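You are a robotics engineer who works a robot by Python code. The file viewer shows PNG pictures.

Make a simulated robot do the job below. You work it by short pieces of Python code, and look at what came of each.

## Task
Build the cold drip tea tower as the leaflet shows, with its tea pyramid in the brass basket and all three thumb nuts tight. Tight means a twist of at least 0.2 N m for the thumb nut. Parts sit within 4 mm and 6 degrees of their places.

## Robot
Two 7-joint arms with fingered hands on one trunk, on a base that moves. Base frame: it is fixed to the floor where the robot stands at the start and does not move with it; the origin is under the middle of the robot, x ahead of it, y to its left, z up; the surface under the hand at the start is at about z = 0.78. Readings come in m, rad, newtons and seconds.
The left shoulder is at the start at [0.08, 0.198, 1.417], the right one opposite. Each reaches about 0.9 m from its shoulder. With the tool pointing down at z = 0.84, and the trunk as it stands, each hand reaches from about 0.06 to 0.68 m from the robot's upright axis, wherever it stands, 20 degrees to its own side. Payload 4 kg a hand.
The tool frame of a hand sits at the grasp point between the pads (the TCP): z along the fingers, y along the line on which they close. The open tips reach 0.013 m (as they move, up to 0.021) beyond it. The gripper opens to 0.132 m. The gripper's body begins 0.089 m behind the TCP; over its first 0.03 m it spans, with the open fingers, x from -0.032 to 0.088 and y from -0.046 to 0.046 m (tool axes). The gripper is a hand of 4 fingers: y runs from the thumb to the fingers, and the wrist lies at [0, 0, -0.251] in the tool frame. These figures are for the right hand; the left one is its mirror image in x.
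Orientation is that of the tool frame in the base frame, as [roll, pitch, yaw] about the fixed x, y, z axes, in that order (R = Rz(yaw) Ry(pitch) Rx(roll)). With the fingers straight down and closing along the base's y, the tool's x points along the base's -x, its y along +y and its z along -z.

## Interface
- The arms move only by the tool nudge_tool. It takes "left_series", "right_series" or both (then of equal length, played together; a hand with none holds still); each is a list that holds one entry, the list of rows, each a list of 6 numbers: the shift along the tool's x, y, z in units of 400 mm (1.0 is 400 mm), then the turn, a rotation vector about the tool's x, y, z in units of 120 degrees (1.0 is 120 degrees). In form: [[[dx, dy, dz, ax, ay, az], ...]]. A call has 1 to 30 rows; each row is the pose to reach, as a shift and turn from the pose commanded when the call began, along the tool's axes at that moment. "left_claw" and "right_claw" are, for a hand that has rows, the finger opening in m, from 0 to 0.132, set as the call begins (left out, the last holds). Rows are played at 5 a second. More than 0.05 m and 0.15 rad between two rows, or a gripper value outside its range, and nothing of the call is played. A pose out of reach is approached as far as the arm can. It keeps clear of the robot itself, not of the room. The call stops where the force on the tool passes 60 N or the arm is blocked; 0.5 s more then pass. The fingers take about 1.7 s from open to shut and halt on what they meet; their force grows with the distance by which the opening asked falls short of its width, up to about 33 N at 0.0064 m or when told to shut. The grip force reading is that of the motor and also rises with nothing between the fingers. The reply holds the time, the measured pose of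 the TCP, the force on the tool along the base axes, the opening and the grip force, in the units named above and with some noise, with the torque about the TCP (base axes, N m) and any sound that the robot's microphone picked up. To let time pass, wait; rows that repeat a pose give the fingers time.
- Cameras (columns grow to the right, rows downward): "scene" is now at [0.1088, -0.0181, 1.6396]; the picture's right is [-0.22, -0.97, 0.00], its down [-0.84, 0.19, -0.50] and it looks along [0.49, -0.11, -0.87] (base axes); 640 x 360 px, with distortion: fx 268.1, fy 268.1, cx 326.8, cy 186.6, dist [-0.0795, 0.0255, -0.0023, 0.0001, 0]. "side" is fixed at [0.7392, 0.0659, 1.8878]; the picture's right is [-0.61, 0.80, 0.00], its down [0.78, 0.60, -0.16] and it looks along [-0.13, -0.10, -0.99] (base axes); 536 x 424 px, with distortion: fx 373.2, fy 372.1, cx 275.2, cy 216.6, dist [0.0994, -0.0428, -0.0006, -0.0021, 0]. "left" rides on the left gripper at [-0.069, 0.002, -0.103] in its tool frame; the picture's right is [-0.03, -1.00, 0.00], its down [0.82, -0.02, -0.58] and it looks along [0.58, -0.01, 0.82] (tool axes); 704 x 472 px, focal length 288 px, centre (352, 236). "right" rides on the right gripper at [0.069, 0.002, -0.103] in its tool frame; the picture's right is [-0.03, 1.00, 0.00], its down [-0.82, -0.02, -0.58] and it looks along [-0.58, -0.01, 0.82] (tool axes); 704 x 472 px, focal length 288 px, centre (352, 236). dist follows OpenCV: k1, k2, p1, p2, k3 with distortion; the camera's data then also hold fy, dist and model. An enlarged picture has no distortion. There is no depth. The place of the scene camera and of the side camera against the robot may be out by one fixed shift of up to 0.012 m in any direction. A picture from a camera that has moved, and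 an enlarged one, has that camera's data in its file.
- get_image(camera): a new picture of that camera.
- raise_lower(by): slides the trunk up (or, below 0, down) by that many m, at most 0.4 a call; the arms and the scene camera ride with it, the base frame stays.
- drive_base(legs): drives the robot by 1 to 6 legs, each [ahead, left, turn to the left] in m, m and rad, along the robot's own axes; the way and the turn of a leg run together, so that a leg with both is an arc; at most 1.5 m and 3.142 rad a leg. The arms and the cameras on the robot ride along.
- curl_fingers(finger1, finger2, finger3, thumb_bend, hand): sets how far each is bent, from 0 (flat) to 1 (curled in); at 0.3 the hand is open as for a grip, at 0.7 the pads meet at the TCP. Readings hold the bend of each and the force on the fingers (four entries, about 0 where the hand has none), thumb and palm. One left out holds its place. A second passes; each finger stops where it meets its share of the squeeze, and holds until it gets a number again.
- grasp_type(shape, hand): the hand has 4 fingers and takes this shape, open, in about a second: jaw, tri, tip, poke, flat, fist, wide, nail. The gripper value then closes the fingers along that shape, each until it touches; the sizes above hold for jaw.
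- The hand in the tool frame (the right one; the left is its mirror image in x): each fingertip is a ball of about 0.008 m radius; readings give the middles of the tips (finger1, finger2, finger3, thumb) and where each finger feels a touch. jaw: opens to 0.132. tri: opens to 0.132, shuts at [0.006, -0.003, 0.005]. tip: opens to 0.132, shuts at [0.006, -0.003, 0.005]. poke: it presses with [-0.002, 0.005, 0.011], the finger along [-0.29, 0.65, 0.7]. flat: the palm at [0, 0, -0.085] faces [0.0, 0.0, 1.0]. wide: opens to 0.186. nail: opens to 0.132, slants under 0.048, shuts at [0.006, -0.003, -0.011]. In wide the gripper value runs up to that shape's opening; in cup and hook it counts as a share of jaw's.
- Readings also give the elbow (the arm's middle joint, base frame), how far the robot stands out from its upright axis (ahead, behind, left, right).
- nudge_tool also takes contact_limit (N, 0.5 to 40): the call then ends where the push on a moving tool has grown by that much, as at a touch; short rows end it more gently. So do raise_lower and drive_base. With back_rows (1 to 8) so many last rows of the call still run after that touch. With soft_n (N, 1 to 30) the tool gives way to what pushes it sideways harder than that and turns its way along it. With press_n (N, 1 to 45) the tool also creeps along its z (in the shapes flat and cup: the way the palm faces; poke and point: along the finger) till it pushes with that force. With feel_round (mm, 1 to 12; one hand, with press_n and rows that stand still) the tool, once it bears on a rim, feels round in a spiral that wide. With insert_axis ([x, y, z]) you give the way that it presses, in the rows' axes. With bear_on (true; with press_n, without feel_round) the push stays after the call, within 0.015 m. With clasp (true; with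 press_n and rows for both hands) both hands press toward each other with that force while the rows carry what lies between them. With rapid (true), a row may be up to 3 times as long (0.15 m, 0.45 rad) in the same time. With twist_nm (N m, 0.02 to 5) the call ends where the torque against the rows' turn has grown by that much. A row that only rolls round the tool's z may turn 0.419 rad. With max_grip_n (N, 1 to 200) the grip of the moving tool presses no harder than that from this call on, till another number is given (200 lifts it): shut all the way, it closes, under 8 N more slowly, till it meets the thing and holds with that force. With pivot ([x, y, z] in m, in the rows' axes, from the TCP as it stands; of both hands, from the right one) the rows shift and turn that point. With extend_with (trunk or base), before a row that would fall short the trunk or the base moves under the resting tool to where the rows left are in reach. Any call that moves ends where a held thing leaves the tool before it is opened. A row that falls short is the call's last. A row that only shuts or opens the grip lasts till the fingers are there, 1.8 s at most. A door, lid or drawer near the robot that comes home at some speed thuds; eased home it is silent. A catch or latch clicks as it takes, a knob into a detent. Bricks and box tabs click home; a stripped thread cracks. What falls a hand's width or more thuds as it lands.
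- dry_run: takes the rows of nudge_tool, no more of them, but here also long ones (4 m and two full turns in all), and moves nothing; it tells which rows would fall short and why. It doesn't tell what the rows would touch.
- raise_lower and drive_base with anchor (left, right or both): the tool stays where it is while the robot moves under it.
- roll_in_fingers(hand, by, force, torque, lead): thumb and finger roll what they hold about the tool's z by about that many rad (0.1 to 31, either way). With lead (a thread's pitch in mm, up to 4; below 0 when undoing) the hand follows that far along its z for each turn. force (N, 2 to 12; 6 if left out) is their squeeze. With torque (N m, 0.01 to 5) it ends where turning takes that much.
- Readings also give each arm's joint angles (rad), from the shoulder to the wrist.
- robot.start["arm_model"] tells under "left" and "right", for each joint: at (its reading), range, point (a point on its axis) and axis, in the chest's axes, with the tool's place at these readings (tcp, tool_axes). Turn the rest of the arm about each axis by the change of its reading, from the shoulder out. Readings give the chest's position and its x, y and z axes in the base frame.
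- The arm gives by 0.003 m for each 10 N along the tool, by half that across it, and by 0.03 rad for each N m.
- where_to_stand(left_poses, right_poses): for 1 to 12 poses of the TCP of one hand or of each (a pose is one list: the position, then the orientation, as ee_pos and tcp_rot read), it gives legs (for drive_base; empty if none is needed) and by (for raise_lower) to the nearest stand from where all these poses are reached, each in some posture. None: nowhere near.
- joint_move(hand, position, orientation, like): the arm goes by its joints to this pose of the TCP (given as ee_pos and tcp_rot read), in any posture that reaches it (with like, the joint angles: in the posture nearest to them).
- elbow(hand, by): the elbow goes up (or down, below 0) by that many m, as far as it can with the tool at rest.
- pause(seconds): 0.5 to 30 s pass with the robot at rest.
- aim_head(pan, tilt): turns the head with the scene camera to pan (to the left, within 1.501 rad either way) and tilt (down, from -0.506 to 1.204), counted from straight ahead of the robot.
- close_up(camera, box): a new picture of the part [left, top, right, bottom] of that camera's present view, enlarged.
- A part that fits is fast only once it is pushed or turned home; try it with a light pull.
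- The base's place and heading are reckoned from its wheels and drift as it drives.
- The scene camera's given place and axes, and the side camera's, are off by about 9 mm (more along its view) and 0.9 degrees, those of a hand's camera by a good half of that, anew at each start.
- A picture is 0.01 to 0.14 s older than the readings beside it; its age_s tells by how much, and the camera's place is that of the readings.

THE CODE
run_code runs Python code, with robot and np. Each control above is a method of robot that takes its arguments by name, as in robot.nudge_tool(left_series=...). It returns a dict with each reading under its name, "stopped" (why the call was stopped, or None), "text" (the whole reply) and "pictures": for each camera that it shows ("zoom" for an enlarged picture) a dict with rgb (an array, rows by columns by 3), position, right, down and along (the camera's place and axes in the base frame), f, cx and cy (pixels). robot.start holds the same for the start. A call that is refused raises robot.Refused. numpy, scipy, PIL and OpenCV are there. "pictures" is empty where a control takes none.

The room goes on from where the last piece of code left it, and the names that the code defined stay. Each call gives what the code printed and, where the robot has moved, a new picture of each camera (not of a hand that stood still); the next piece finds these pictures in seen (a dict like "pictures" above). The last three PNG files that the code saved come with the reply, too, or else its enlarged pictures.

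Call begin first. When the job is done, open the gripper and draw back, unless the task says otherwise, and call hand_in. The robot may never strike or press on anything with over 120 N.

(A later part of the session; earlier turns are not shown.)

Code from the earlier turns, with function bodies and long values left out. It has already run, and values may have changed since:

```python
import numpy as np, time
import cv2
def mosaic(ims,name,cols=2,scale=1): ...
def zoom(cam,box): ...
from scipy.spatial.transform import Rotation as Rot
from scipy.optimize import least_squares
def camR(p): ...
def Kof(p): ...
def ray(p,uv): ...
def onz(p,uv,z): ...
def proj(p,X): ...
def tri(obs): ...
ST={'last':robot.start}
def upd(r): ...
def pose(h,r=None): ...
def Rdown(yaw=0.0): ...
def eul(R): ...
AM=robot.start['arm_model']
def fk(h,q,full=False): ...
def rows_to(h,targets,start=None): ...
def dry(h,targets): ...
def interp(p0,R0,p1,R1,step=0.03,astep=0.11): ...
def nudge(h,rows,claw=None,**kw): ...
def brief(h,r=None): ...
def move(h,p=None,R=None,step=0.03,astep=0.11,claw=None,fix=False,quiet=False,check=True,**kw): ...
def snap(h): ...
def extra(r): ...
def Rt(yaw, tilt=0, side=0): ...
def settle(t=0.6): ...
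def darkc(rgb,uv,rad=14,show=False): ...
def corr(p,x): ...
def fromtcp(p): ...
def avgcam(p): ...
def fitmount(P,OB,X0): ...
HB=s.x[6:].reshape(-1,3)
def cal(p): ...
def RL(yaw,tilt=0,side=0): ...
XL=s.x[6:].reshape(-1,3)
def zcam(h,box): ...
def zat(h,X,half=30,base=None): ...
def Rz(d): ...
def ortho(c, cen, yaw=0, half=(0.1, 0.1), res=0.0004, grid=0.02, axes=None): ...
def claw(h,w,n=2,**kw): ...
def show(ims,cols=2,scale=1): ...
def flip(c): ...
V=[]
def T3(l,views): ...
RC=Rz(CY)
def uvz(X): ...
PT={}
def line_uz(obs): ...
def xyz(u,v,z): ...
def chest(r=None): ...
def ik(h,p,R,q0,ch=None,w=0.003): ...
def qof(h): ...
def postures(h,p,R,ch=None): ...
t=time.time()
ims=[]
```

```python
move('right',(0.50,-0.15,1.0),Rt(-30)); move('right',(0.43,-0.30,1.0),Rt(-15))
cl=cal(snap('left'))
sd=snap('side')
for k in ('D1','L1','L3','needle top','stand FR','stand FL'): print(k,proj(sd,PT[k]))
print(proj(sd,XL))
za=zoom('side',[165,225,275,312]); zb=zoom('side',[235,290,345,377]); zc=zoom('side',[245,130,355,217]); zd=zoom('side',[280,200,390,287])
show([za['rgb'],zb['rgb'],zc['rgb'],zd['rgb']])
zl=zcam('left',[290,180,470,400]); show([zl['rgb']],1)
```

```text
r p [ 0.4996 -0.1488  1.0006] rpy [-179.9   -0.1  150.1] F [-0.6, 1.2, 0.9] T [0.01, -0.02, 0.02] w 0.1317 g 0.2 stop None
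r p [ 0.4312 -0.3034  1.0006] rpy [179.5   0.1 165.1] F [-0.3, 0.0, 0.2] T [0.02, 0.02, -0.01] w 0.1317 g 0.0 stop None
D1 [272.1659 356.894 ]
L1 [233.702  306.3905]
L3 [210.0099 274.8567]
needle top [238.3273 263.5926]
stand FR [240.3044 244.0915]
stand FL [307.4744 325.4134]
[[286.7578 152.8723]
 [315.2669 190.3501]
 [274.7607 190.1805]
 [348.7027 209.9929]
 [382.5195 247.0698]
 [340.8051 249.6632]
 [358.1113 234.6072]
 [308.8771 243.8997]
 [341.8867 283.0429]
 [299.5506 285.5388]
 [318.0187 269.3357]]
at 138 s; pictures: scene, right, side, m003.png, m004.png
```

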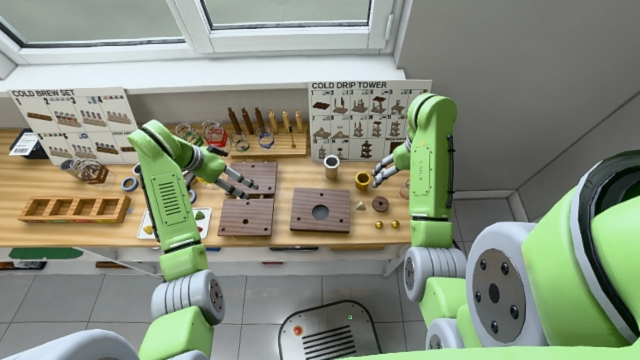

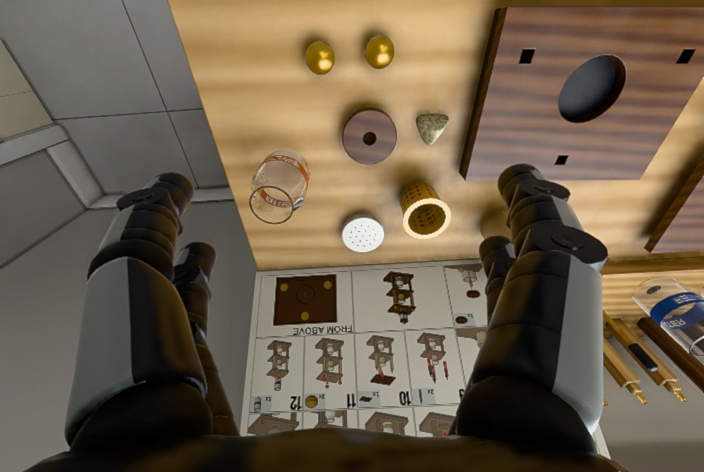

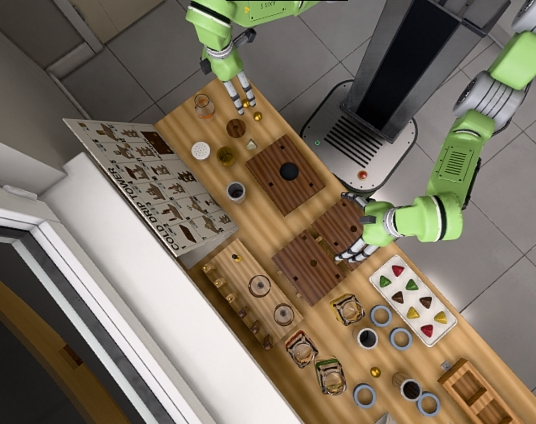

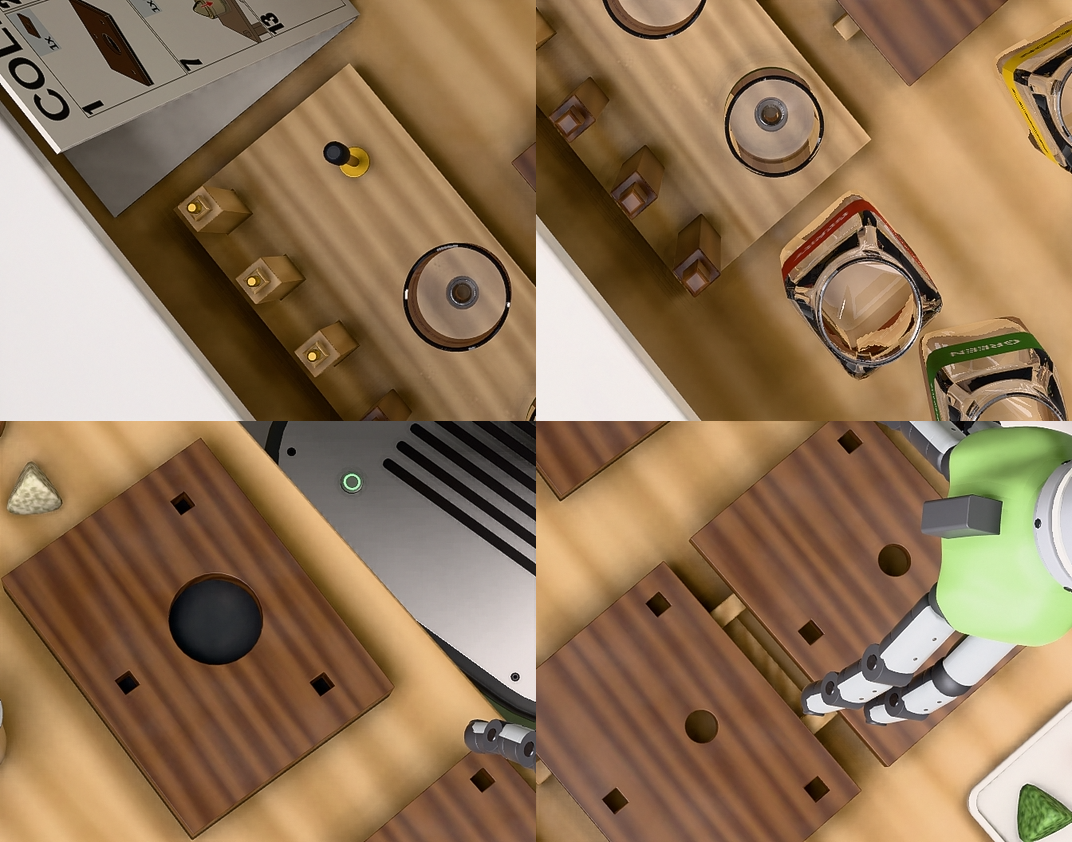

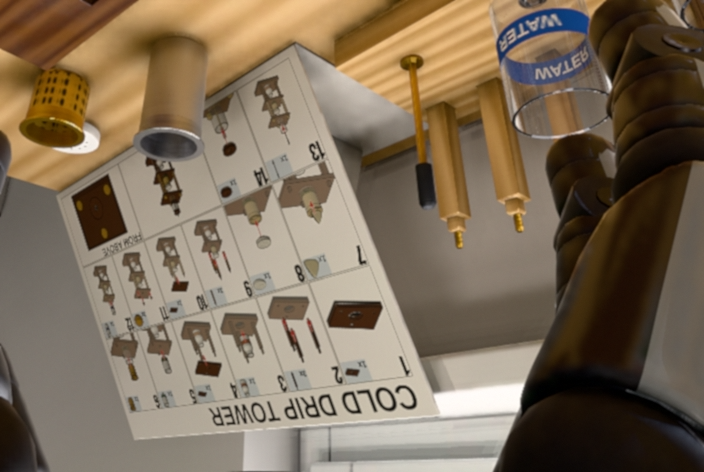

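```python
so=[(za,(192,208),xyz(0.83,0.115,0.933)),(za,(253,281),xyz(0.83,0.165,0.933)),(za,(312,356),xyz(0.83,0.215,0.933)),(za,(462,291),PT['water noz']),(zb,(771-536,115),PT['tea noz']),
(zc,(181,503-421),HB[0]),(zc,(321,684-421),HB[1]),(zc,(126,682-421),HB[2]),(zd,(849-536,441-421),XL[3]),(zd,(810-536,632-421),XL[5]),(zd,(894-536,560-421),XL[6]),(zd,(658-536,603-421),XL[7]),(zd,(816-536,789-421),XL[8]),(zd,(615-536,800-421),XL[9]),(zd,(701-536,726-421),XL[10])]
s=least_squares(lambda x:np.concatenate([proj(corr(c,x),X)-uv for c,uv,X in so]+[x[:3]*100]),np.zeros(6),x_scale=0.001)
print(s.x,s.fun.round(1)); XSIDE=s.x
def scal(c): return corr(c,XSIDE)
for k,(a,b) in {'leaf TL':((58,152),(439,415)),'leaf BL':((358,16),(296,43)),'L3':((192,208),(459,248)),'needle':((336,153),(428,206))}.items():
    X,e=tri([(scal(za),a),(zl,b)]);print(k,uvz(X),e)
print('foot',uvz(onz(scal(za),(116,217),0.782)))
X,e=tri([(scal(sd),(63,120)),(zl,(135,438))]);print('leaf TR',uvz(X),e)
X,e=tri([(scal(zb),(871-536,309)),(V[4],(217,1198-944))]);print('berry',uvz(X),e)
X,e=tri([(scal(sd),(349,310)),(V[0],(85,325))]);print('lemon',uvz(X),e)
print('sill',[uvz(onz(scal(za),(130,285),z)) for z in(1.0,1.02,1.04)])
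print('nutC',uvz(onz(scal(sd),(376,372),0.795)))
print('base front',[uvz(onz(scal(sd),uv,0.2)) for uv in((303,130),(325,168),(355,197),(390,185))])
for h in HB: print(uvz(h))
```

```text
[ 0.0001  0.0168 -0.0059 -0.0013  0.0112  0.    ] [ 0.5 -0.7 -0.8  0.7  0.7  1.  -0.2  1.4 -0.7  0.1  1.6  0.4  1.6  0.5  1.5  1.1 -0.7 -1.2  0.5 -2.  -1.1 -2.3 -0.1 -0.3 -1.   0.3 -2.1  2.2  0.5 -1.5  0.
  1.7 -0.6]
leaf TL [0.8484 0.0685 1.0432] [1.1, 1.1]
leaf BL [0.6974 0.0688 0.7827] [0.1, 0.1]
L3 [0.83   0.1139 0.9316] [1.1, 1.1]
needle [0.7544 0.1396 0.9272] [1.1, 1.1]
foot [0.8867 0.0699 0.782 ]
leaf TR [ 0.8493 -0.3475  1.0428] [2.3, 2.3]
berry [0.7726 0.4312 0.9209] [3.7, 3.7]
lemon [0.6155 0.4314 0.9244] [4.2, 4.2]
sill [array([0.8682, 0.1337, 1.    ]), array([0.8648, 0.1361, 1.02  ]), array([0.8614, 0.1385, 1.04  ])]
nutC [0.659  0.6218 0.795 ]
base front [array([ 0.1556, -0.1934,  0.2   ]), array([0.1979, 0.0144, 0.2   ]), array([0.1831, 0.2081, 0.2   ]), array([0.0217, 0.2693, 0.2   ])]
[ 0.4409 -0.0359  0.8074]
[0.4495 0.1081 0.8064]
[0.5414 0.0306 0.8071]
at 138 s; pictures: none, as the robot has not moved
```

```python
move('left',(0.50,0.18,1.01),RL(-10,10))
r=upd(robot.drive_base(legs=[[0.031,0.137,0],[0,0,-0.398]])); extra(r); print(r['stopped'],r['robot x, y, heading'],r['chest position']); brief('left'); brief('right')
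r=upd(robot.aim_head(pan=0.05,tilt=1.0))
```

```text
l p [0.5027 0.1791 1.0105] rpy [-179.9  -10.   -10. ] F [-0.8, -1.2, -0.5] T [-0.02, -0.03, 0.03] w 0.1319 g 0.0 stop None
None [0.0315, 0.1333, -0.39] [0.0362, 0.1351, 1.4328]
l p [0.5667 0.1104 1.0096] rpy [179.9 -10.  -32.3] F [0.7, 0.0, -0.1] T [-0.05, 0.0, 0.0] w 0.1319 g 0.1 stop None
r p [ 0.3167 -0.3079  0.9999] rpy [179.8   0.2 142.8] F [0.7, -0.2, -0.5] T [-0.03, -0.04, -0.02] w 0.1317 g 0.0 stop None
at 144 s; pictures: scene, right, left, side
```

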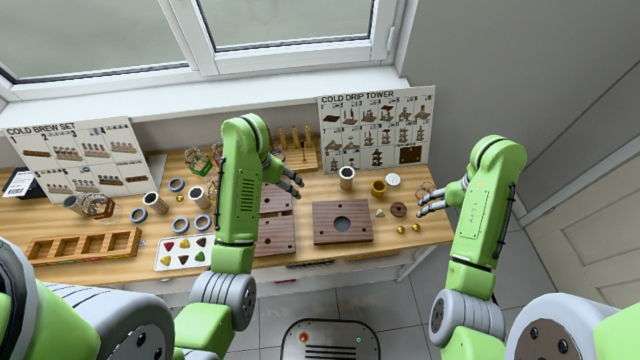

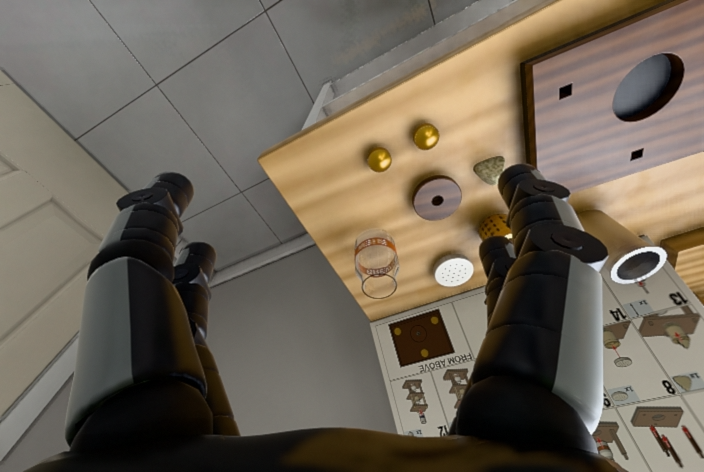

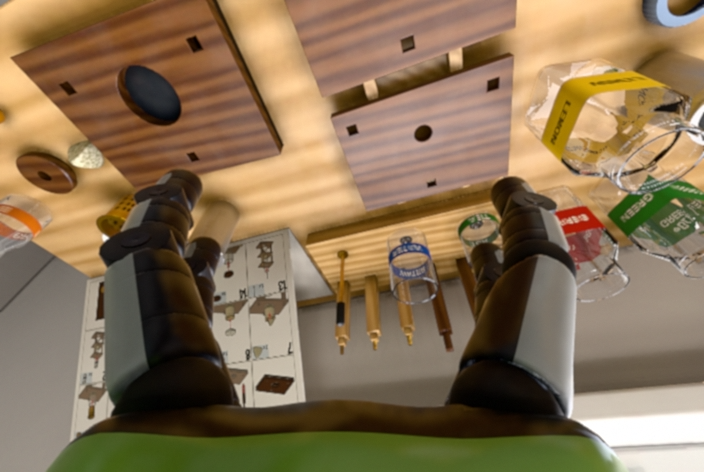

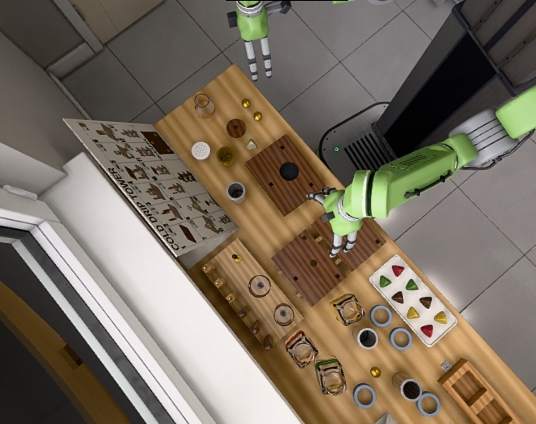

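```python
def holes_in(c,Xs,rad=None):
    out=[]
    for j,X in enumerate(Xs):
        uv=proj(c,X); d=np.linalg.norm(X-c['position']); r=int(rad or max(10,c['f']*0.013/d))
        a=darkc(c['rgb'],uv,r)
        if a is not None:
            a2=darkc(c['rgb'],a,r)
            if a2 is not None and np.linalg.norm(a2-a)<0.7: out.append((j,a2))
    return out
move('left',(0.52,0.20,1.0),RL(-13,0)); settle(); cl1=cal(snap('left'))
CS=[]
for P,R in [((0.42,-0.16,0.98),Rt(-5)),((0.46,-0.08,0.95),Rt(-16,-10)),((0.47,-0.09,0.97),Rt(55)),((0.47,-0.07,0.97),Rt(-80))]:
    move('right',P,R); settle(); CS.append(cal(snap('right')))
for c in CS+[cl1]:
    print([(j,(onz(c,a,0.807)-HB[j])[:2]) for j,a in holes_in(c,HB)])
print([(j,(onz(cl1,a,0.807)-XL[j])[:2]) for j,a in holes_in(cl1,XL)])
show([c['rgb'] for c in CS])
```

```text
l p [0.5184 0.2005 1.0023] rpy [180.   -0.1 -13.1] F [0.5, 0.7, 0.1] T [-0.02, 0.01, -0.02] w 0.1319 g 0.0 stop None
r p [ 0.4187 -0.1596  0.9812] rpy [-179.7   -0.2  174.9] F [0.7, 0.2, -0.4] T [0.01, 0.0, -0.05] w 0.1317 g 0.1 stop None
r p [ 0.4632 -0.0788  0.9497] rpy [180.  -10.  164.2] F [0.0, 0.0, -0.3] T [-0.03, 0.0, -0.01] w 0.1317 g 0.0 stop None
r p [ 0.4693 -0.0916  0.9695] rpy [ 179.9   -0.1 -125. ] F [-0.6, -0.5, -0.3] T [-0.03, 0.03, 0.03] w 0.1317 g 0.2 stop None
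r p [ 0.4699 -0.0682  0.9691] rpy [179.7  -0.2  99.9] F [0.0, 0.1, 0.2] T [0.01, -0.01, 0.02] w 0.1317 g 0.0 stop None
[(0, array([0.0019, 0.003 ])), (1, array([0.0014, 0.0031])), (2, array([0.0021, 0.0034]))]
[(0, array([0.0014, 0.003 ])), (1, array([0.0009, 0.0031])), (2, array([0.0014, 0.0032]))]
[(0, array([0.0014, 0.0021])), (1, array([0.0012, 0.0024])), (2, array([0.0014, 0.0024]))]
[(0, array([0.0011, 0.0031])), (1, array([0.0009, 0.0035])), (2, array([0.0012, 0.0038]))]
[(1, array([0.002 , 0.0022])), (2, array([0.0021, 0.0023]))]
[(1, array([0.0017, 0.0034])), (2, array([0.0019, 0.0036])), (3, array([0.0014, 0.0038])), (4, array([0.0017, 0.0043])), (5, array([0.0039, 0.0033])), (7, array([0.0015, 0.004 ])), (8, array([-0.0003,  0.0034])), (9, array([-0.0007,  0.0041])), (10, array([0.001 , 0.0041]))]
at 159 s; pictures: scene, right, left, side, m005.png
```

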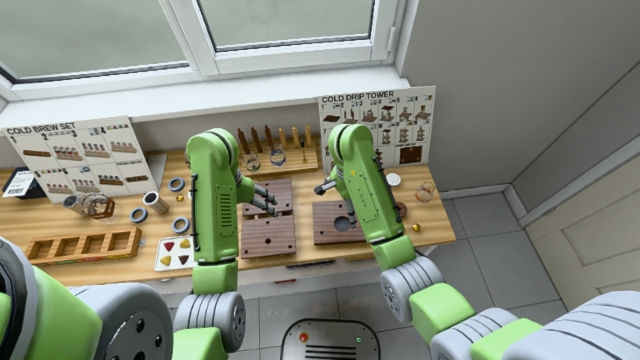

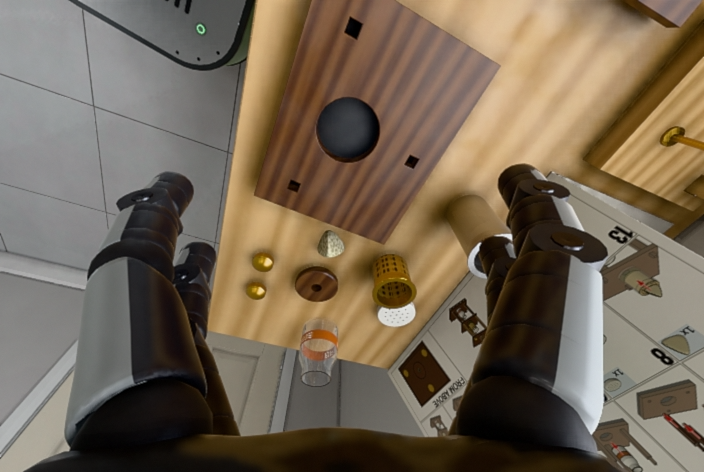

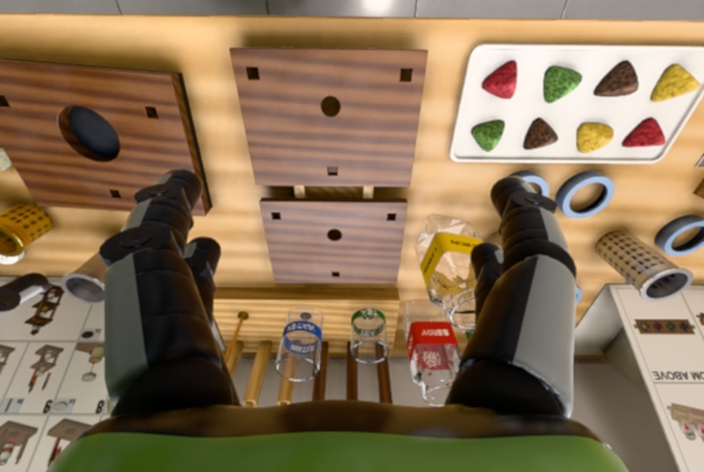

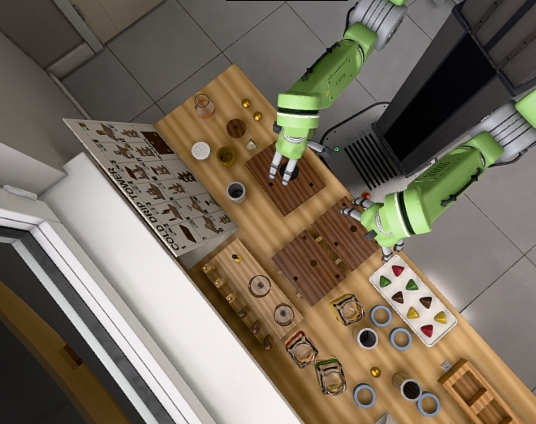

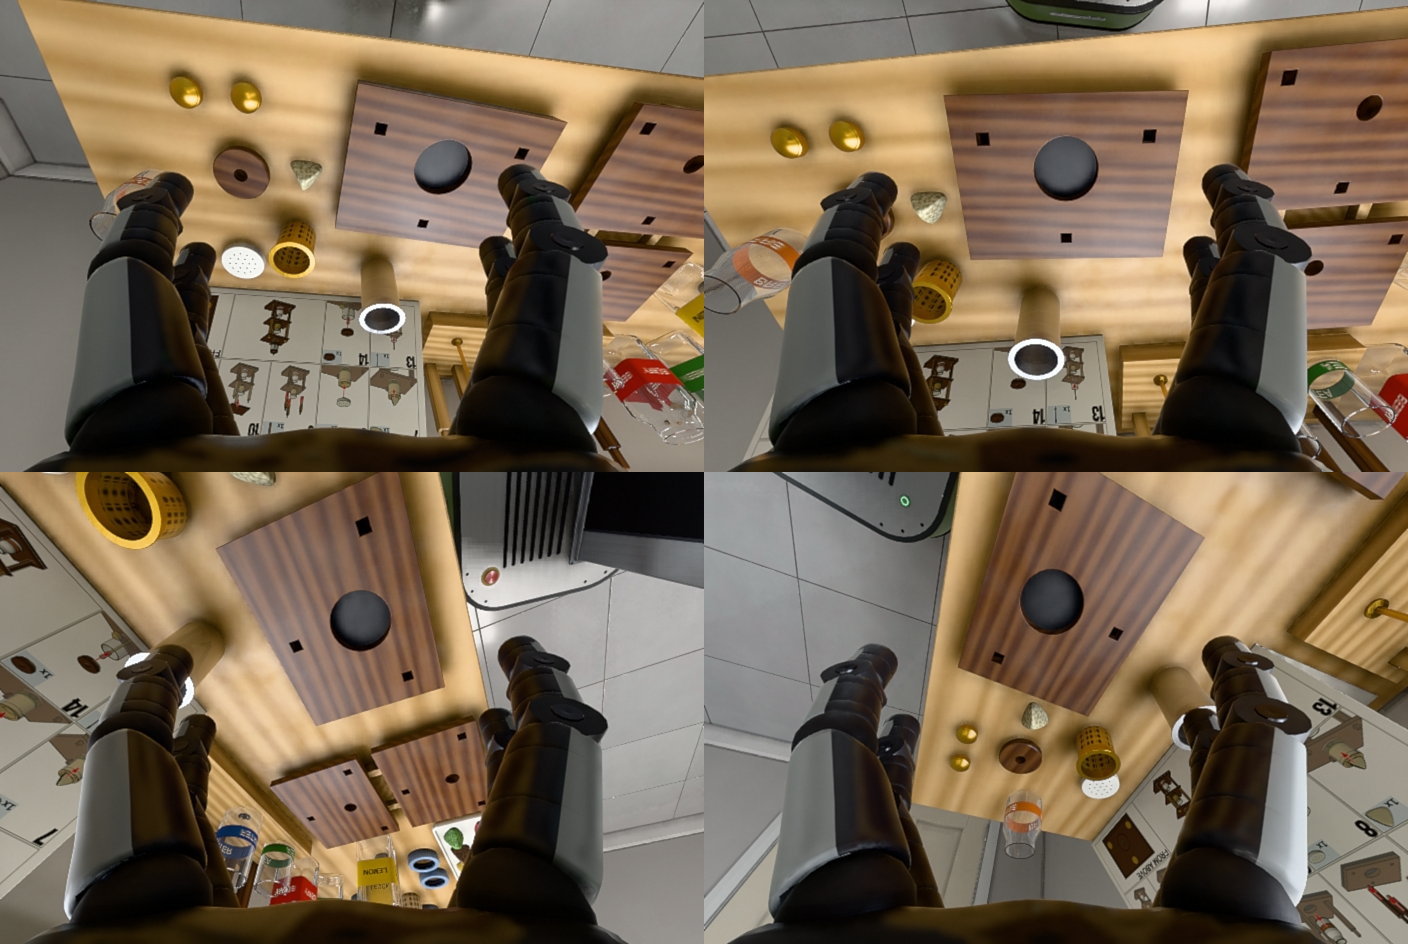

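```python
FR={'t':np.array([0.0014,0.003,0]),'a':0.003}; XB0=HB.mean(0).copy()
def o2n(X): 
    X=np.array(X,float); return XB0+FR['t']+(X-XB0)@Rot.from_euler('z',FR['a']).as_matrix().T
def xyz(u,v,z): return o2n(RC@np.array([u,v,z]))
def uvz(X): return RC.T@(XB0+Rot.from_euler('z',-FR['a']).as_matrix()@(np.array(X)-XB0-FR['t']))
obs=[[(c,a) for c in CS for j,a in holes_in(c,o2n(HB)) if j==k] for k in range(3)]
HN=np.array([tri(o)[0] for o in obs]); print(HN,[tri(o)[1] for o in obs])
LOC=np.array([[-0.028,-0.072,0],[-0.028,0.072,0],[0.068,0,0]])
def fit2d(L,X):
    a=L[:,:2]-L[:,:2].mean(0);b=X[:,:2]-X[:,:2].mean(0)
    th=np.degrees(np.arctan2((a[:,0]*b[:,1]-a[:,1]*b[:,0]).sum(),(a*b).sum()))
    t=X.mean(0)-Rz(th)@L.mean(0); return t,th,(X-(L@Rz(th).T+t))
TW,TY,e=fit2d(LOC,HN); print(TW,TY,e)
move('right',xyz(0.47,-0.17,0.97),Rt(-10)); move('right',xyz(0.48,-0.19,0.955),Rt(75,12))
move('left',xyz(0.60,0.265,1.0),RL(-12.6,35))
r=upd(robot.raise_lower(by=-0.12,anchor='both')); extra(r); print(r['stopped'],r['chest position']); brief('left'); brief('right')
def pinch_tcp(h,P,R,pair=1,z=0.005):
    # TCP for the pinch point P between the pair on the camera's side (pair=1) or the far side (-1)
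    sx=0.018*pair*(1 if h=='right' else -1); return np.array(P)-R@np.array([sx,0,z])
def pinch_pt(h,pair=1,z=0.005):
    p,R=pose(h); sx=0.018*pair*(1 if h=='right' else -1); return p+R@np.array([sx,0,z])
Rp=RL(-12.6,35)
for v in (0.115,0.265,0.365):
    print(dry('left',[(pinch_tcp('left',xyz(0.83,v,z),Rp),Rp) for z in (0.95,0.9)]))
Ri=RL(TY,35)
for k in range(3): print(dry('left',[(pinch_tcp('left',HN[k]+[0,0,z],Ri),Ri) for z in (0.16,0.11)]))
```

```text
[[ 0.4235 -0.1299  0.8068]
 [ 0.4636  0.0092  0.8062]
 [ 0.5365 -0.0869  0.8064]] [[0.5, 0.2, 0.7, 0.4], [0.5, 0.2, 0.4, 0.4], [0.7, 0.1, 0.6, 0.5]]
[ 0.4707 -0.0681  0.8065] -16.018170588452303 [[-0.0004 -0.0003  0.0003]
 [-0.0001  0.0003 -0.0002]
 [ 0.0005 -0.     -0.0001]]
r p [ 0.4214 -0.2686  0.9708] rpy [180.   -0.1 170. ] F [-0.9, 0.1, -0.2] T [0.01, 0.04, 0.0] w 0.1317 g 0.1 stop None
r p [ 0.428  -0.2885  0.9555] rpy [-179.6   12.  -104.8] F [-0.6, 0.5, -0.4] T [-0.01, 0.04, 0.04] w 0.1317 g 0.1 stop None
l p [0.6469 0.13   1.0006] rpy [-179.9  -35.   -12.3] F [-0.7, 1.0, -0.2] T [0.02, 0.0, 0.03] w 0.1319 g 0.0 stop None
  >> right hand out of reach, approached as far as the arm can: row 1
None [0.0366, 0.134, 1.3682]
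l p [0.6455 0.1301 0.9969] rpy [-179.9  -35.1  -12.4] F [-0.9, -0.1, 0.3] T [0.0, -0.03, 0.02] w 0.1319 g 0.0 stop None
r p [ 0.4291 -0.2875  0.9559] rpy [-179.5   12.  -104.9] F [-0.6, -0.2, -0.9] T [0.01, -0.01, -0.01] w 0.1317 g 0.0 stop None
left hand would fall short: row 1, 2 (row 1: the arm is stretched; short by 0.005 m and 0.0 rad; the last pose is in reach with the trunk moved by -0.1 m; with extend_with the robot looks for a place from which the rows are in reach)
every row is in reach
left hand would fall short: row 2 (row 2: joint 5 at its end (1 is at the shoulder); short by 0.033 m and 0.0 rad; another posture of the arm reaches the last pose; with extend_with the robot looks for a place from which the rows are in reach)
every row is in reach
every row is in reach
every row is in reach
at 171 s; pictures: scene, right, left, side
```

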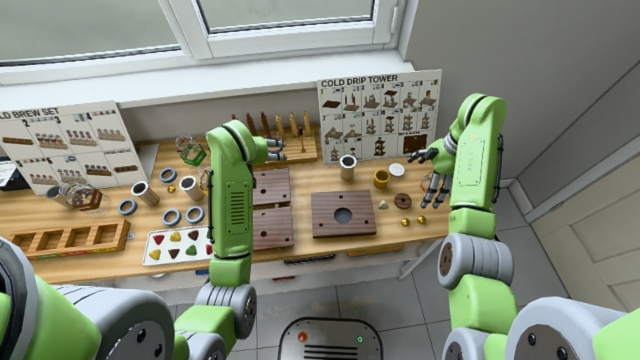

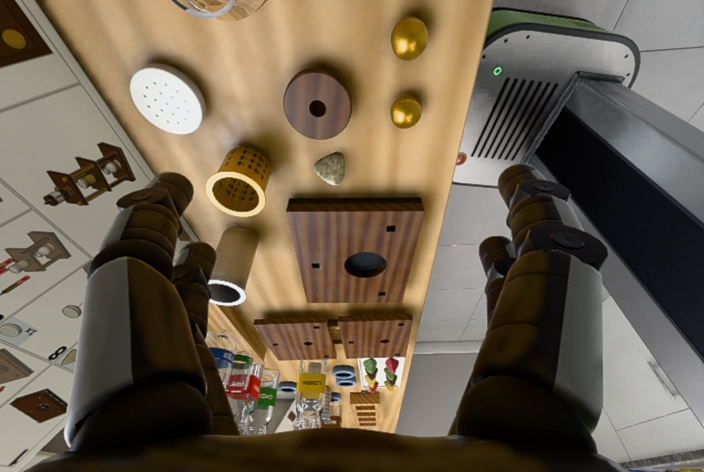

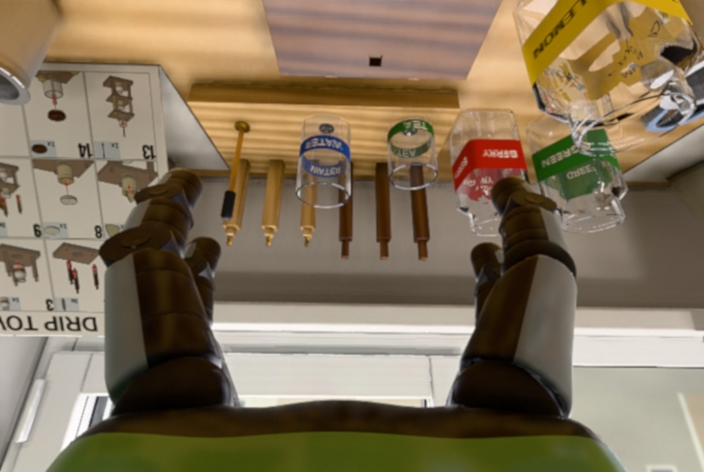

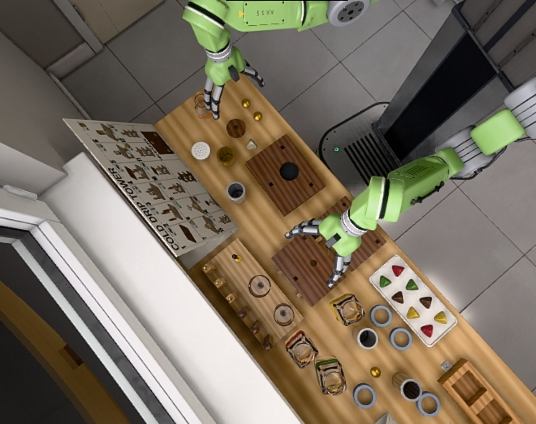

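```python
move('left',xyz(0.55,0.33,1.08),RL(-15,55))
print(qof('left'))
p,R=pose('left'); q=qof('left'); q0=q.copy(); q0[4]=0.2; q0[5]=-q[5]; q0[6]=q[6]-2.4
qb,e=ik('left',p,R,q0); print(qb,e)
for s_ in np.linspace(0,1,6):
    cp,cR=chest(); T,RR=fk('left',q+(qb-q)*s_); print(uvz(cp+cR@T))
r=upd(robot.joint_move(hand='left',position=p.tolist(),orientation=eul(R),like=qb.tolist())); extra(r); print(r['stopped'],qof('left')); brief('left')
print(qof('right'))
```

```text
l p [0.6085 0.2059 1.0877] rpy [179.8 -55.1 -14.6] F [-0.7, -0.8, 1.1] T [0.0, 0.01, -0.02] w 0.1319 g 0.0 stop None
[ 0.262 -0.387  0.45   2.271  2.758  1.648  0.981]
[ 0.2625 -0.4173  0.4965  2.2407  0.5991 -1.6303 -1.1795] 4.0225772713948974e-05
[0.5475 0.3315 1.0885]
[0.5625 0.4599 1.2298]
[0.5294 0.4241 1.3764]
[0.5324 0.2904 1.388 ]
[0.5676 0.2308 1.2493]
[0.548  0.3322 1.0877]
None [ 0.267 -0.34   0.33   2.323  0.602 -1.621 -1.192]
l p [0.6088 0.2061 1.0884] rpy [-179.9  -55.   -15.2] F [-0.1, 0.0, 1.1] T [0.03, 0.0, -0.02] w 0.1319 g 0.1 stop None
[ 0.209  0.002  0.958  0.916  2.367  2.505 -1.257]
at 177 s; pictures: scene, left, side
```

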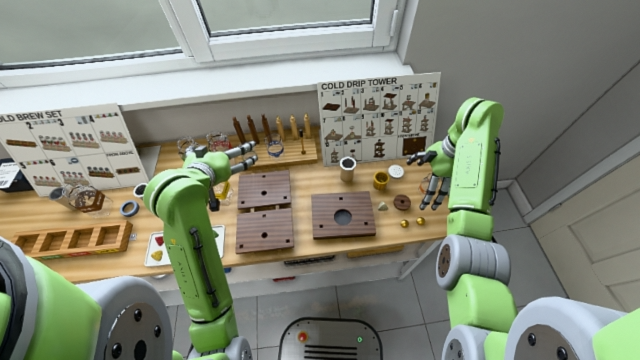

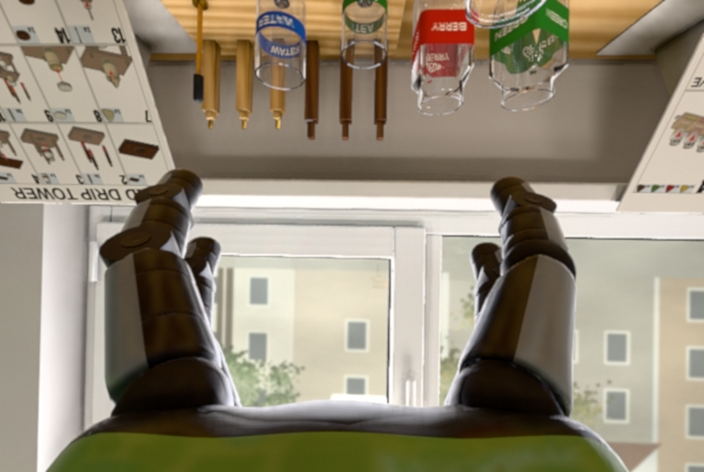

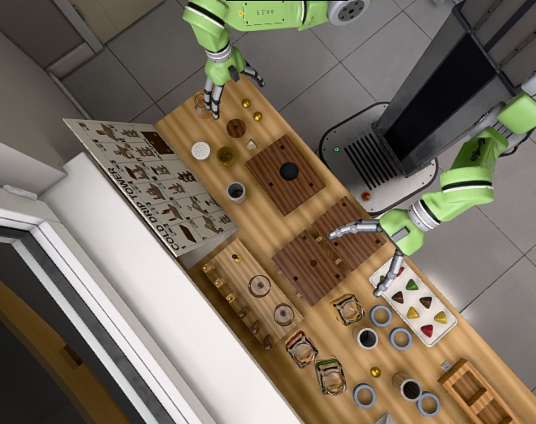

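```python
move('right',xyz(0.52,-0.17,1.0),Rt(0,25))
move('right',xyz(0.53,-0.17,1.08),Rt(-23,55))
p,R=pose('right'); q=qof('right'); q0=q.copy(); q0[4]=0.5; q0[5]=-q[5]; q0[6]=q[6]-2.2
qb,e=ik('right',p,R,q0); print(q,qb,e)
for s_ in np.linspace(0,1,6):
    cp,cR=chest(); T,RR=fk('right',q+(qb-q)*s_); print(uvz(cp+cR@T))
if e<0.002:
    r=upd(robot.joint_move(hand='right',position=p.tolist(),orientation=eul(R),like=qb.tolist())); extra(r); print(r['stopped'],qof('right')); brief('right')
    move('right',xyz(0.50,-0.17,1.0),Rt(30,35)); move('right',xyz(0.49,-0.17,0.94),Rt(72,28)); print(qof('right'))
move('left',xyz(0.62,0.265,1.02),RL(-12.6,35))
```

```text
r p [ 0.4704 -0.2776  1.001 ] rpy [-179.7   25.2 -179.7] F [0.4, -0.4, -0.1] T [0.01, -0.02, -0.01] w 0.1317 g 0.1 stop None
r p [ 0.4824 -0.2816  1.0815] rpy [179.7  54.9 156.5] F [0.4, 0.1, 0.4] T [-0.01, -0.01, 0.0] w 0.1317 g 0.1 stop None
[ 0.047 -0.309  0.559  1.99   2.723  1.522  1.105] [ 0.0562 -0.2993  0.552   1.9854  0.4799 -1.5215 -1.1567] 4.677803725531361e-06
[ 0.5299 -0.1687  1.0827]
[ 0.5288 -0.2822  1.2244]
[ 0.5135 -0.2365  1.3603]
[ 0.5388 -0.115   1.363 ]
[ 0.5729 -0.0728  1.2288]
[ 0.5315 -0.1711  1.0815]
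None [ 0.054 -0.271  0.487  2.03   0.485 -1.531 -1.155]
r p [ 0.4822 -0.2819  1.0818] rpy [179.7  55.  156.7] F [-0.4, -0.1, -0.1] T [0.01, -0.02, 0.02] w 0.1317 g 0.1 stop None
r p [ 0.4518 -0.2732  1.0003] rpy [ 179.6   35.1 -150.1] F [-0.4, -0.1, 0.0] T [-0.01, 0.03, -0.01] w 0.1317 g 0.1 stop None
r p [ 0.4423 -0.2722  0.9384] rpy [-179.9   27.9 -108. ] F [0.0, -0.1, -1.4] T [-0.03, 0.01, -0.01] w 0.1317 g 0.1 stop None
[ 0.297  0.258  0.426  1.169  1.592 -2.637 -2.244]
l p [0.6621 0.1232 1.019 ] rpy [180.  -35.1 -12.4] F [0.7, 0.1, 0.7] T [0.0, -0.01, 0.02] w 0.1319 g 0.0 stop None
at 192 s; pictures: scene, right, left, side
```

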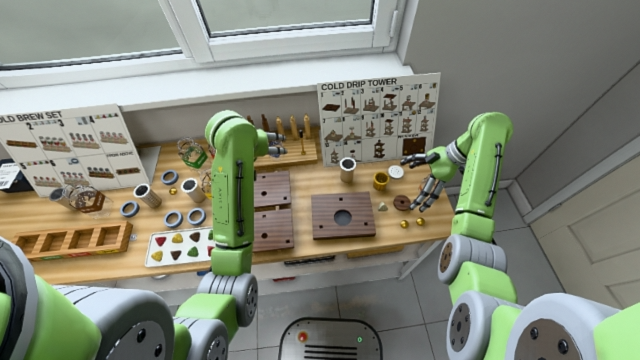

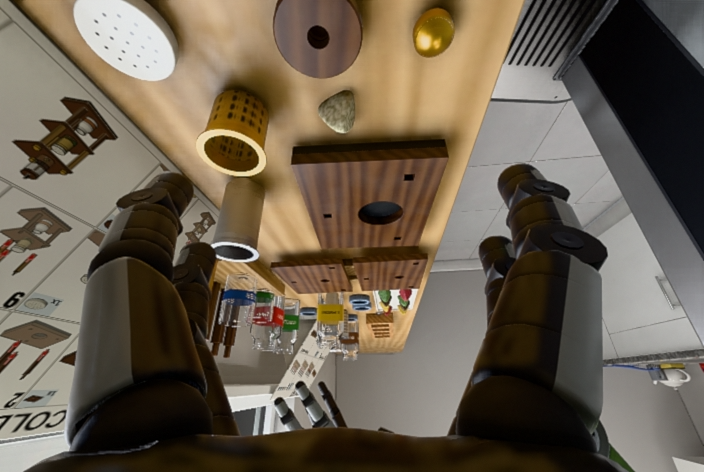

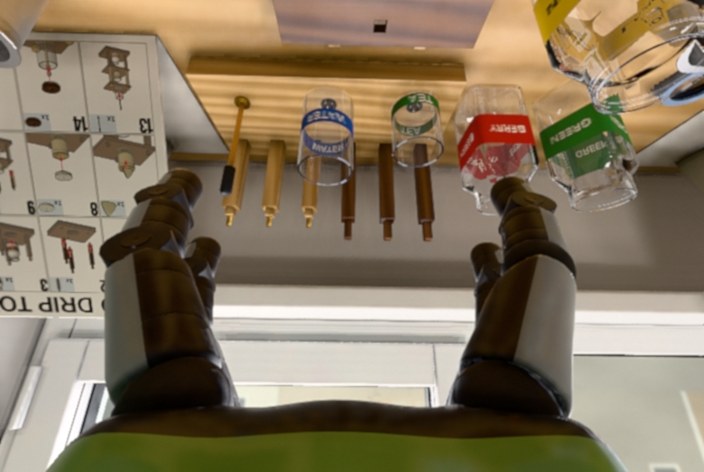

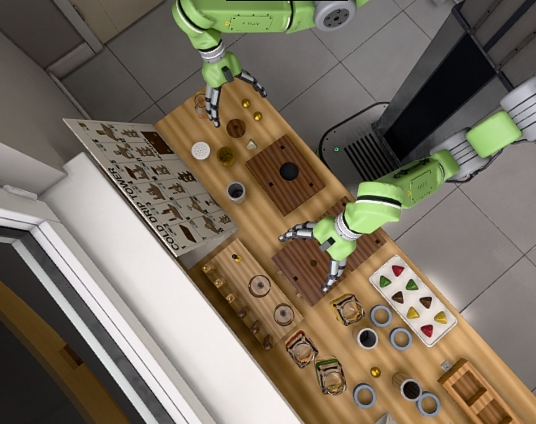

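```python
r=upd(robot.raise_lower(by=-0.05,anchor='both')); extra(r); print(r['stopped'],r['chest position']); brief('left'); brief('right')
def seg(im,c,A,B,col=(0,255,0)):
    a,b=proj(c,A),proj(c,B); cv2.line(im,tuple(np.round(a*16).astype(int).tolist()),tuple(np.round(b*16).astype(int).tolist()),col,1,cv2.LINE_AA,4)
def poly(im,c,P,col=(0,255,0)):
    for i in range(len(P)): seg(im,c,P[i],P[(i+1)%len(P)],col)
def square(C,s,yaw): return [np.array(C)+Rz(yaw)@np.array([a,b,0])*s/2 for a,b in((1,1),(1,-1),(-1,-1),(-1,1))]
def circle(C,r,n=36): return [np.array(C)+r*np.array([np.cos(a),np.sin(a),0]) for a in np.linspace(0,2*np.pi,n,endpoint=False)]
def tips(im,c,h,col=(255,0,255)):
    p,R=pose(h)
    for t_ in ST['last'][h+'_fingertips']:
        X=p+R@np.array(t_); uv=proj(c,X); d=np.linalg.norm(X-c['position'])
        cv2.circle(im,tuple(np.round(uv*16).astype(int).tolist()),int(16*c['f']*0.008/d),col,1,cv2.LINE_AA,4)
def over(c,polys=(),h=None):
    c=flip(c) if c.get('hand') in('left','right') else c
    im=c['rgb'].copy()
    for P in polys: poly(im,c,P)
    if h: tips(im,c,h)
    return im,c
claw('left',0.030,8)
PY=-12.6
def post_wire(v,zs,zt): return [square(xyz(0.83,v,zs),0.018,PY),square(xyz(0.83,v,zt),0.010,PY),square(xyz(0.83,v,0.803),0.018,PY)]
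G=xyz(0.83,0.265,0.912)
move('left',pinch_tcp('left',G-Rp[:,2]*0.06,Rp),Rp,fix=True); settle(); print(qof('left'))
b=cal(snap('left')); c=zat('left',G+[0,0,0.01],90,b)
wires=sum([post_wire(v,0.921,0.947) for v in(0.265,0.315,0.365)],[])+post_wire(0.215,0.906,0.915)
show([over(b,wires,'left')[0],over(c,wires,'left')[0]])
```

```text
None [0.035, 0.1322, 1.3414]
l p [0.6628 0.1247 1.0178] rpy [-180.   -35.1  -12.4] F [-0.2, -0.2, 0.2] T [-0.01, -0.01, -0.01] w 0.1319 g 0.1 stop None
r p [ 0.4426 -0.2715  0.9399] rpy [-179.8   27.7 -108.1] F [0.8, -0.7, 0.0] T [0.02, 0.03, 0.01] w 0.1317 g 0.0 stop None
l p [0.8479 0.0832 0.9769] rpy [180.  -35.  -12.8] F [0.1, 0.0, 0.3] T [0.01, -0.01, -0.04] w 0.0299 g 0.1 stop None
[ 0.073  0.703  0.051  1.159  0.401 -1.548 -1.028]
at 201 s; pictures: scene, left, side, m006.png
```

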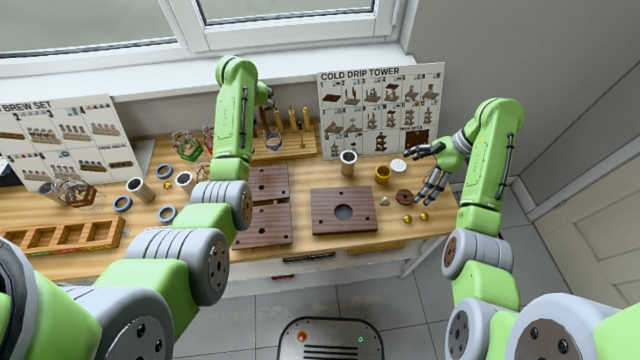

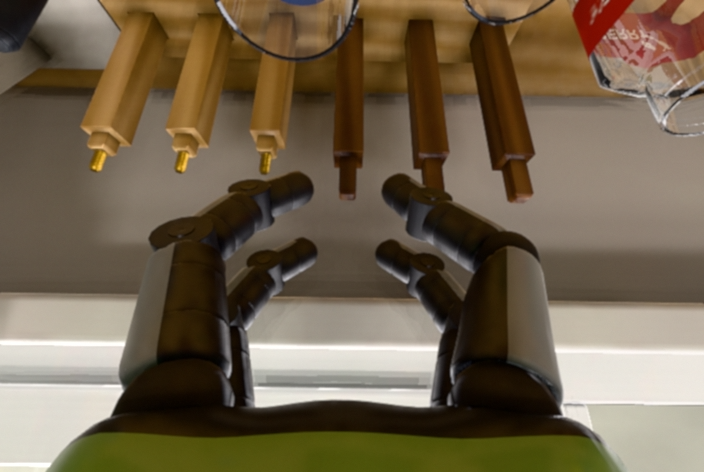

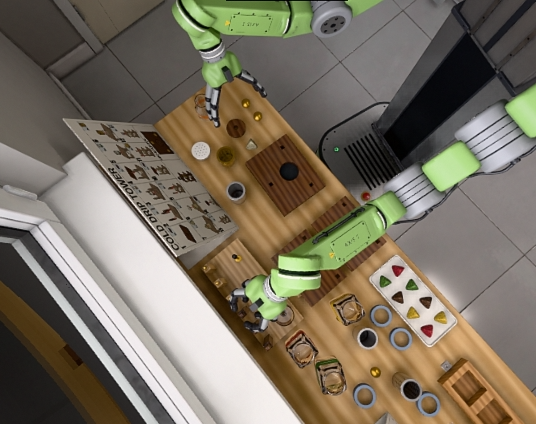

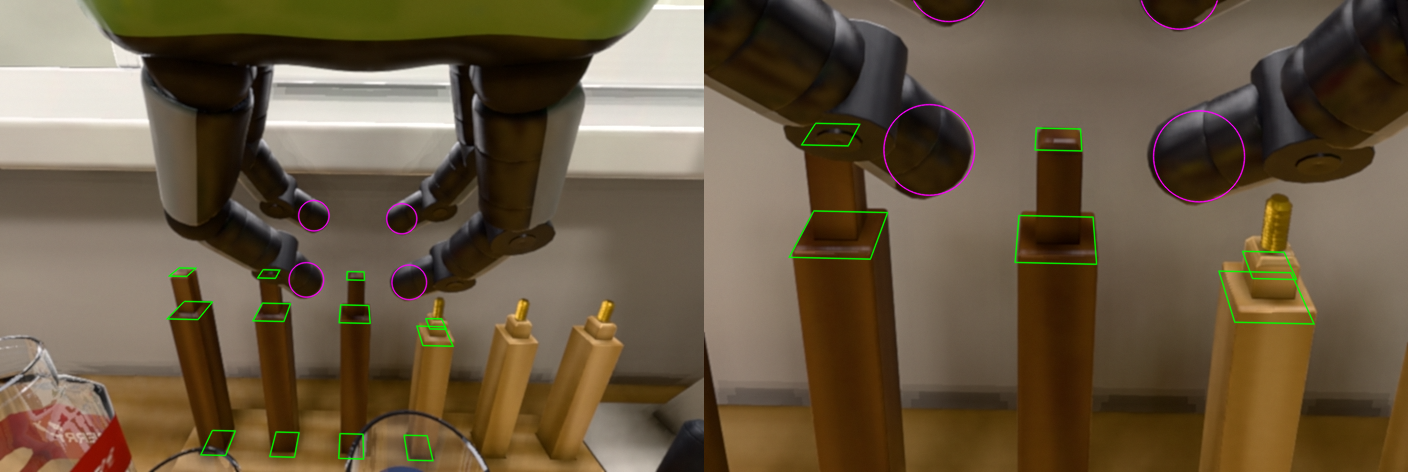

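```python
def fing(h):
    r=ST['last']; print('   w',r[h+'_grip_width'],'g',r[h+'_finger_force'],'ff',r[h+'_finger forces'],'tips',r[h+'_fingertips'],[ (k,v) for k,v in r.items() if 'touch' in k and k.startswith(h)])
def upd(r):
    if 'right_ee_pos' in r or 'left_ee_pos' in r:
        d={k:v for k,v in ST['last'].items() if 'touch' not in k}; d.update(r); ST['last']=d
    return r
G=xyz(0.8305,0.265,0.9135)
move('left',pinch_tcp('left',G,Rp),Rp,step=0.01,claw=0.027,contact_limit=4,fix=True); fing('left')
b=cal(snap('left')); c=zat('left',G,90,b); ims=[over(c,wires,'left')[0]]
print(uvz(pinch_pt('left')))
if not ST['last']['stopped']:
    r=claw('left',0.008,4,max_grip_n=20); print(r['text'])
    c=zat('left',G,90,b); ims.append(over(c,wires,'left')[0])
show(ims)
```

```text
l p [0.8811 0.0735 0.927 ] rpy [179.5 -34.7 -12. ] F [0.1, 0.4, -0.1] T [-0.02, 0.0, 0.0] w 0.0271 g 0.1 stop None
   w 0.0271 g 0.1 ff [0.1, 0.0, 0.0, 0.0, 0.0, 0.1] tips [[-0.0174, 0.0206, 0.0048], [0.018, 0.0208, 0.0048], [0.0178, -0.0212, 0.0054], [-0.0177, -0.0221, 0.0059]] []
[0.8309 0.2624 0.9126]
time_s: 207.6
left_ee_pos: [0.8812, 0.0734, 0.9272]
left_tcp_rot: [3.134, -0.607, -0.211]
left_ft_force: [0.3, -0.3, 0.5]
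left_mean force: [0.13, -0.04, 0.12]
left_ft_torque: [0.01, 0.03, -0.04]
left_grip_width: 0.0138
left_finger_force: 19.8
left_shape: jaw
left_bend: [0.67, 0.72, 0.72, 0.65]
left_finger forces: [18.0, 0.0, 0.0, 0.0, 18.0, 0.0]
left_fingertips: [[-0.0189, 0.0143, 0.0041], [0.0183, 0.0054, 0.0011], [0.0187, -0.0048, 0.0014], [-0.0179, -0.0144, 0.0039]]
left_touch: [[-0.0179, 0.0086, 0.0038], -, -, [-0.0182, -0.0086, 0.0036]]
left_joint angles: [0.077, 0.894, -0.082, 0.841, 0.283, -1.229, -1.121]
left_elbow: [0.446, 0.2056, 1.1495]
right_ee_pos: [0.4427, -0.2714, 0.9396]
right_tcp_rot: [-3.138, 0.484, -1.886]
right_ft_force: [-0.4, -0.3, -0.3]
right_mean force: [0.11, -0.2, 0.01]
right_ft_torque: [-0.01, -0.02, -0.01]
right_grip_width: 0.1317
right_finger_force: 0.1
right_shape: jaw
right_bend: [0.3, 0.3, 0.3, 0.29]
right_finger forces: [0.1, 0.1, 0.0, 0.0, 0.0, 0.1]
right_fingertips: [[0.0173, 0.0742, 0.0049], [-0.018, 0.0736, 0.0047], [-0.0178, -0.0735, 0.0056], [0.0179, -0.0731, 0.0057]]
right_joint angles: [0.297, 0.194, 0.635, 1.101, 1.78, -2.831, -2.032]
right_elbow: [0.1702, -0.1929, 1.0891]
left joints allow a turn about the tool's z of: [1.745, -4.014]
trunk travel left (down, up): [-0.751, 0.089]
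robot x, y, heading: [0.0315, 0.1332, -0.39]
stands out: [0.837, 0.275, 0.318, 0.395]
chest position: [0.0361, 0.1333, 1.341]
chest axes: [[0.9253, -0.3793, -0.0034], [0.3793, 0.9253, 0.0002], [0.0031, -0.0015, 1.0]]
head pan, tilt: [0.051, 1.002]
at 208 s; pictures: scene, left, side, m007.png
```

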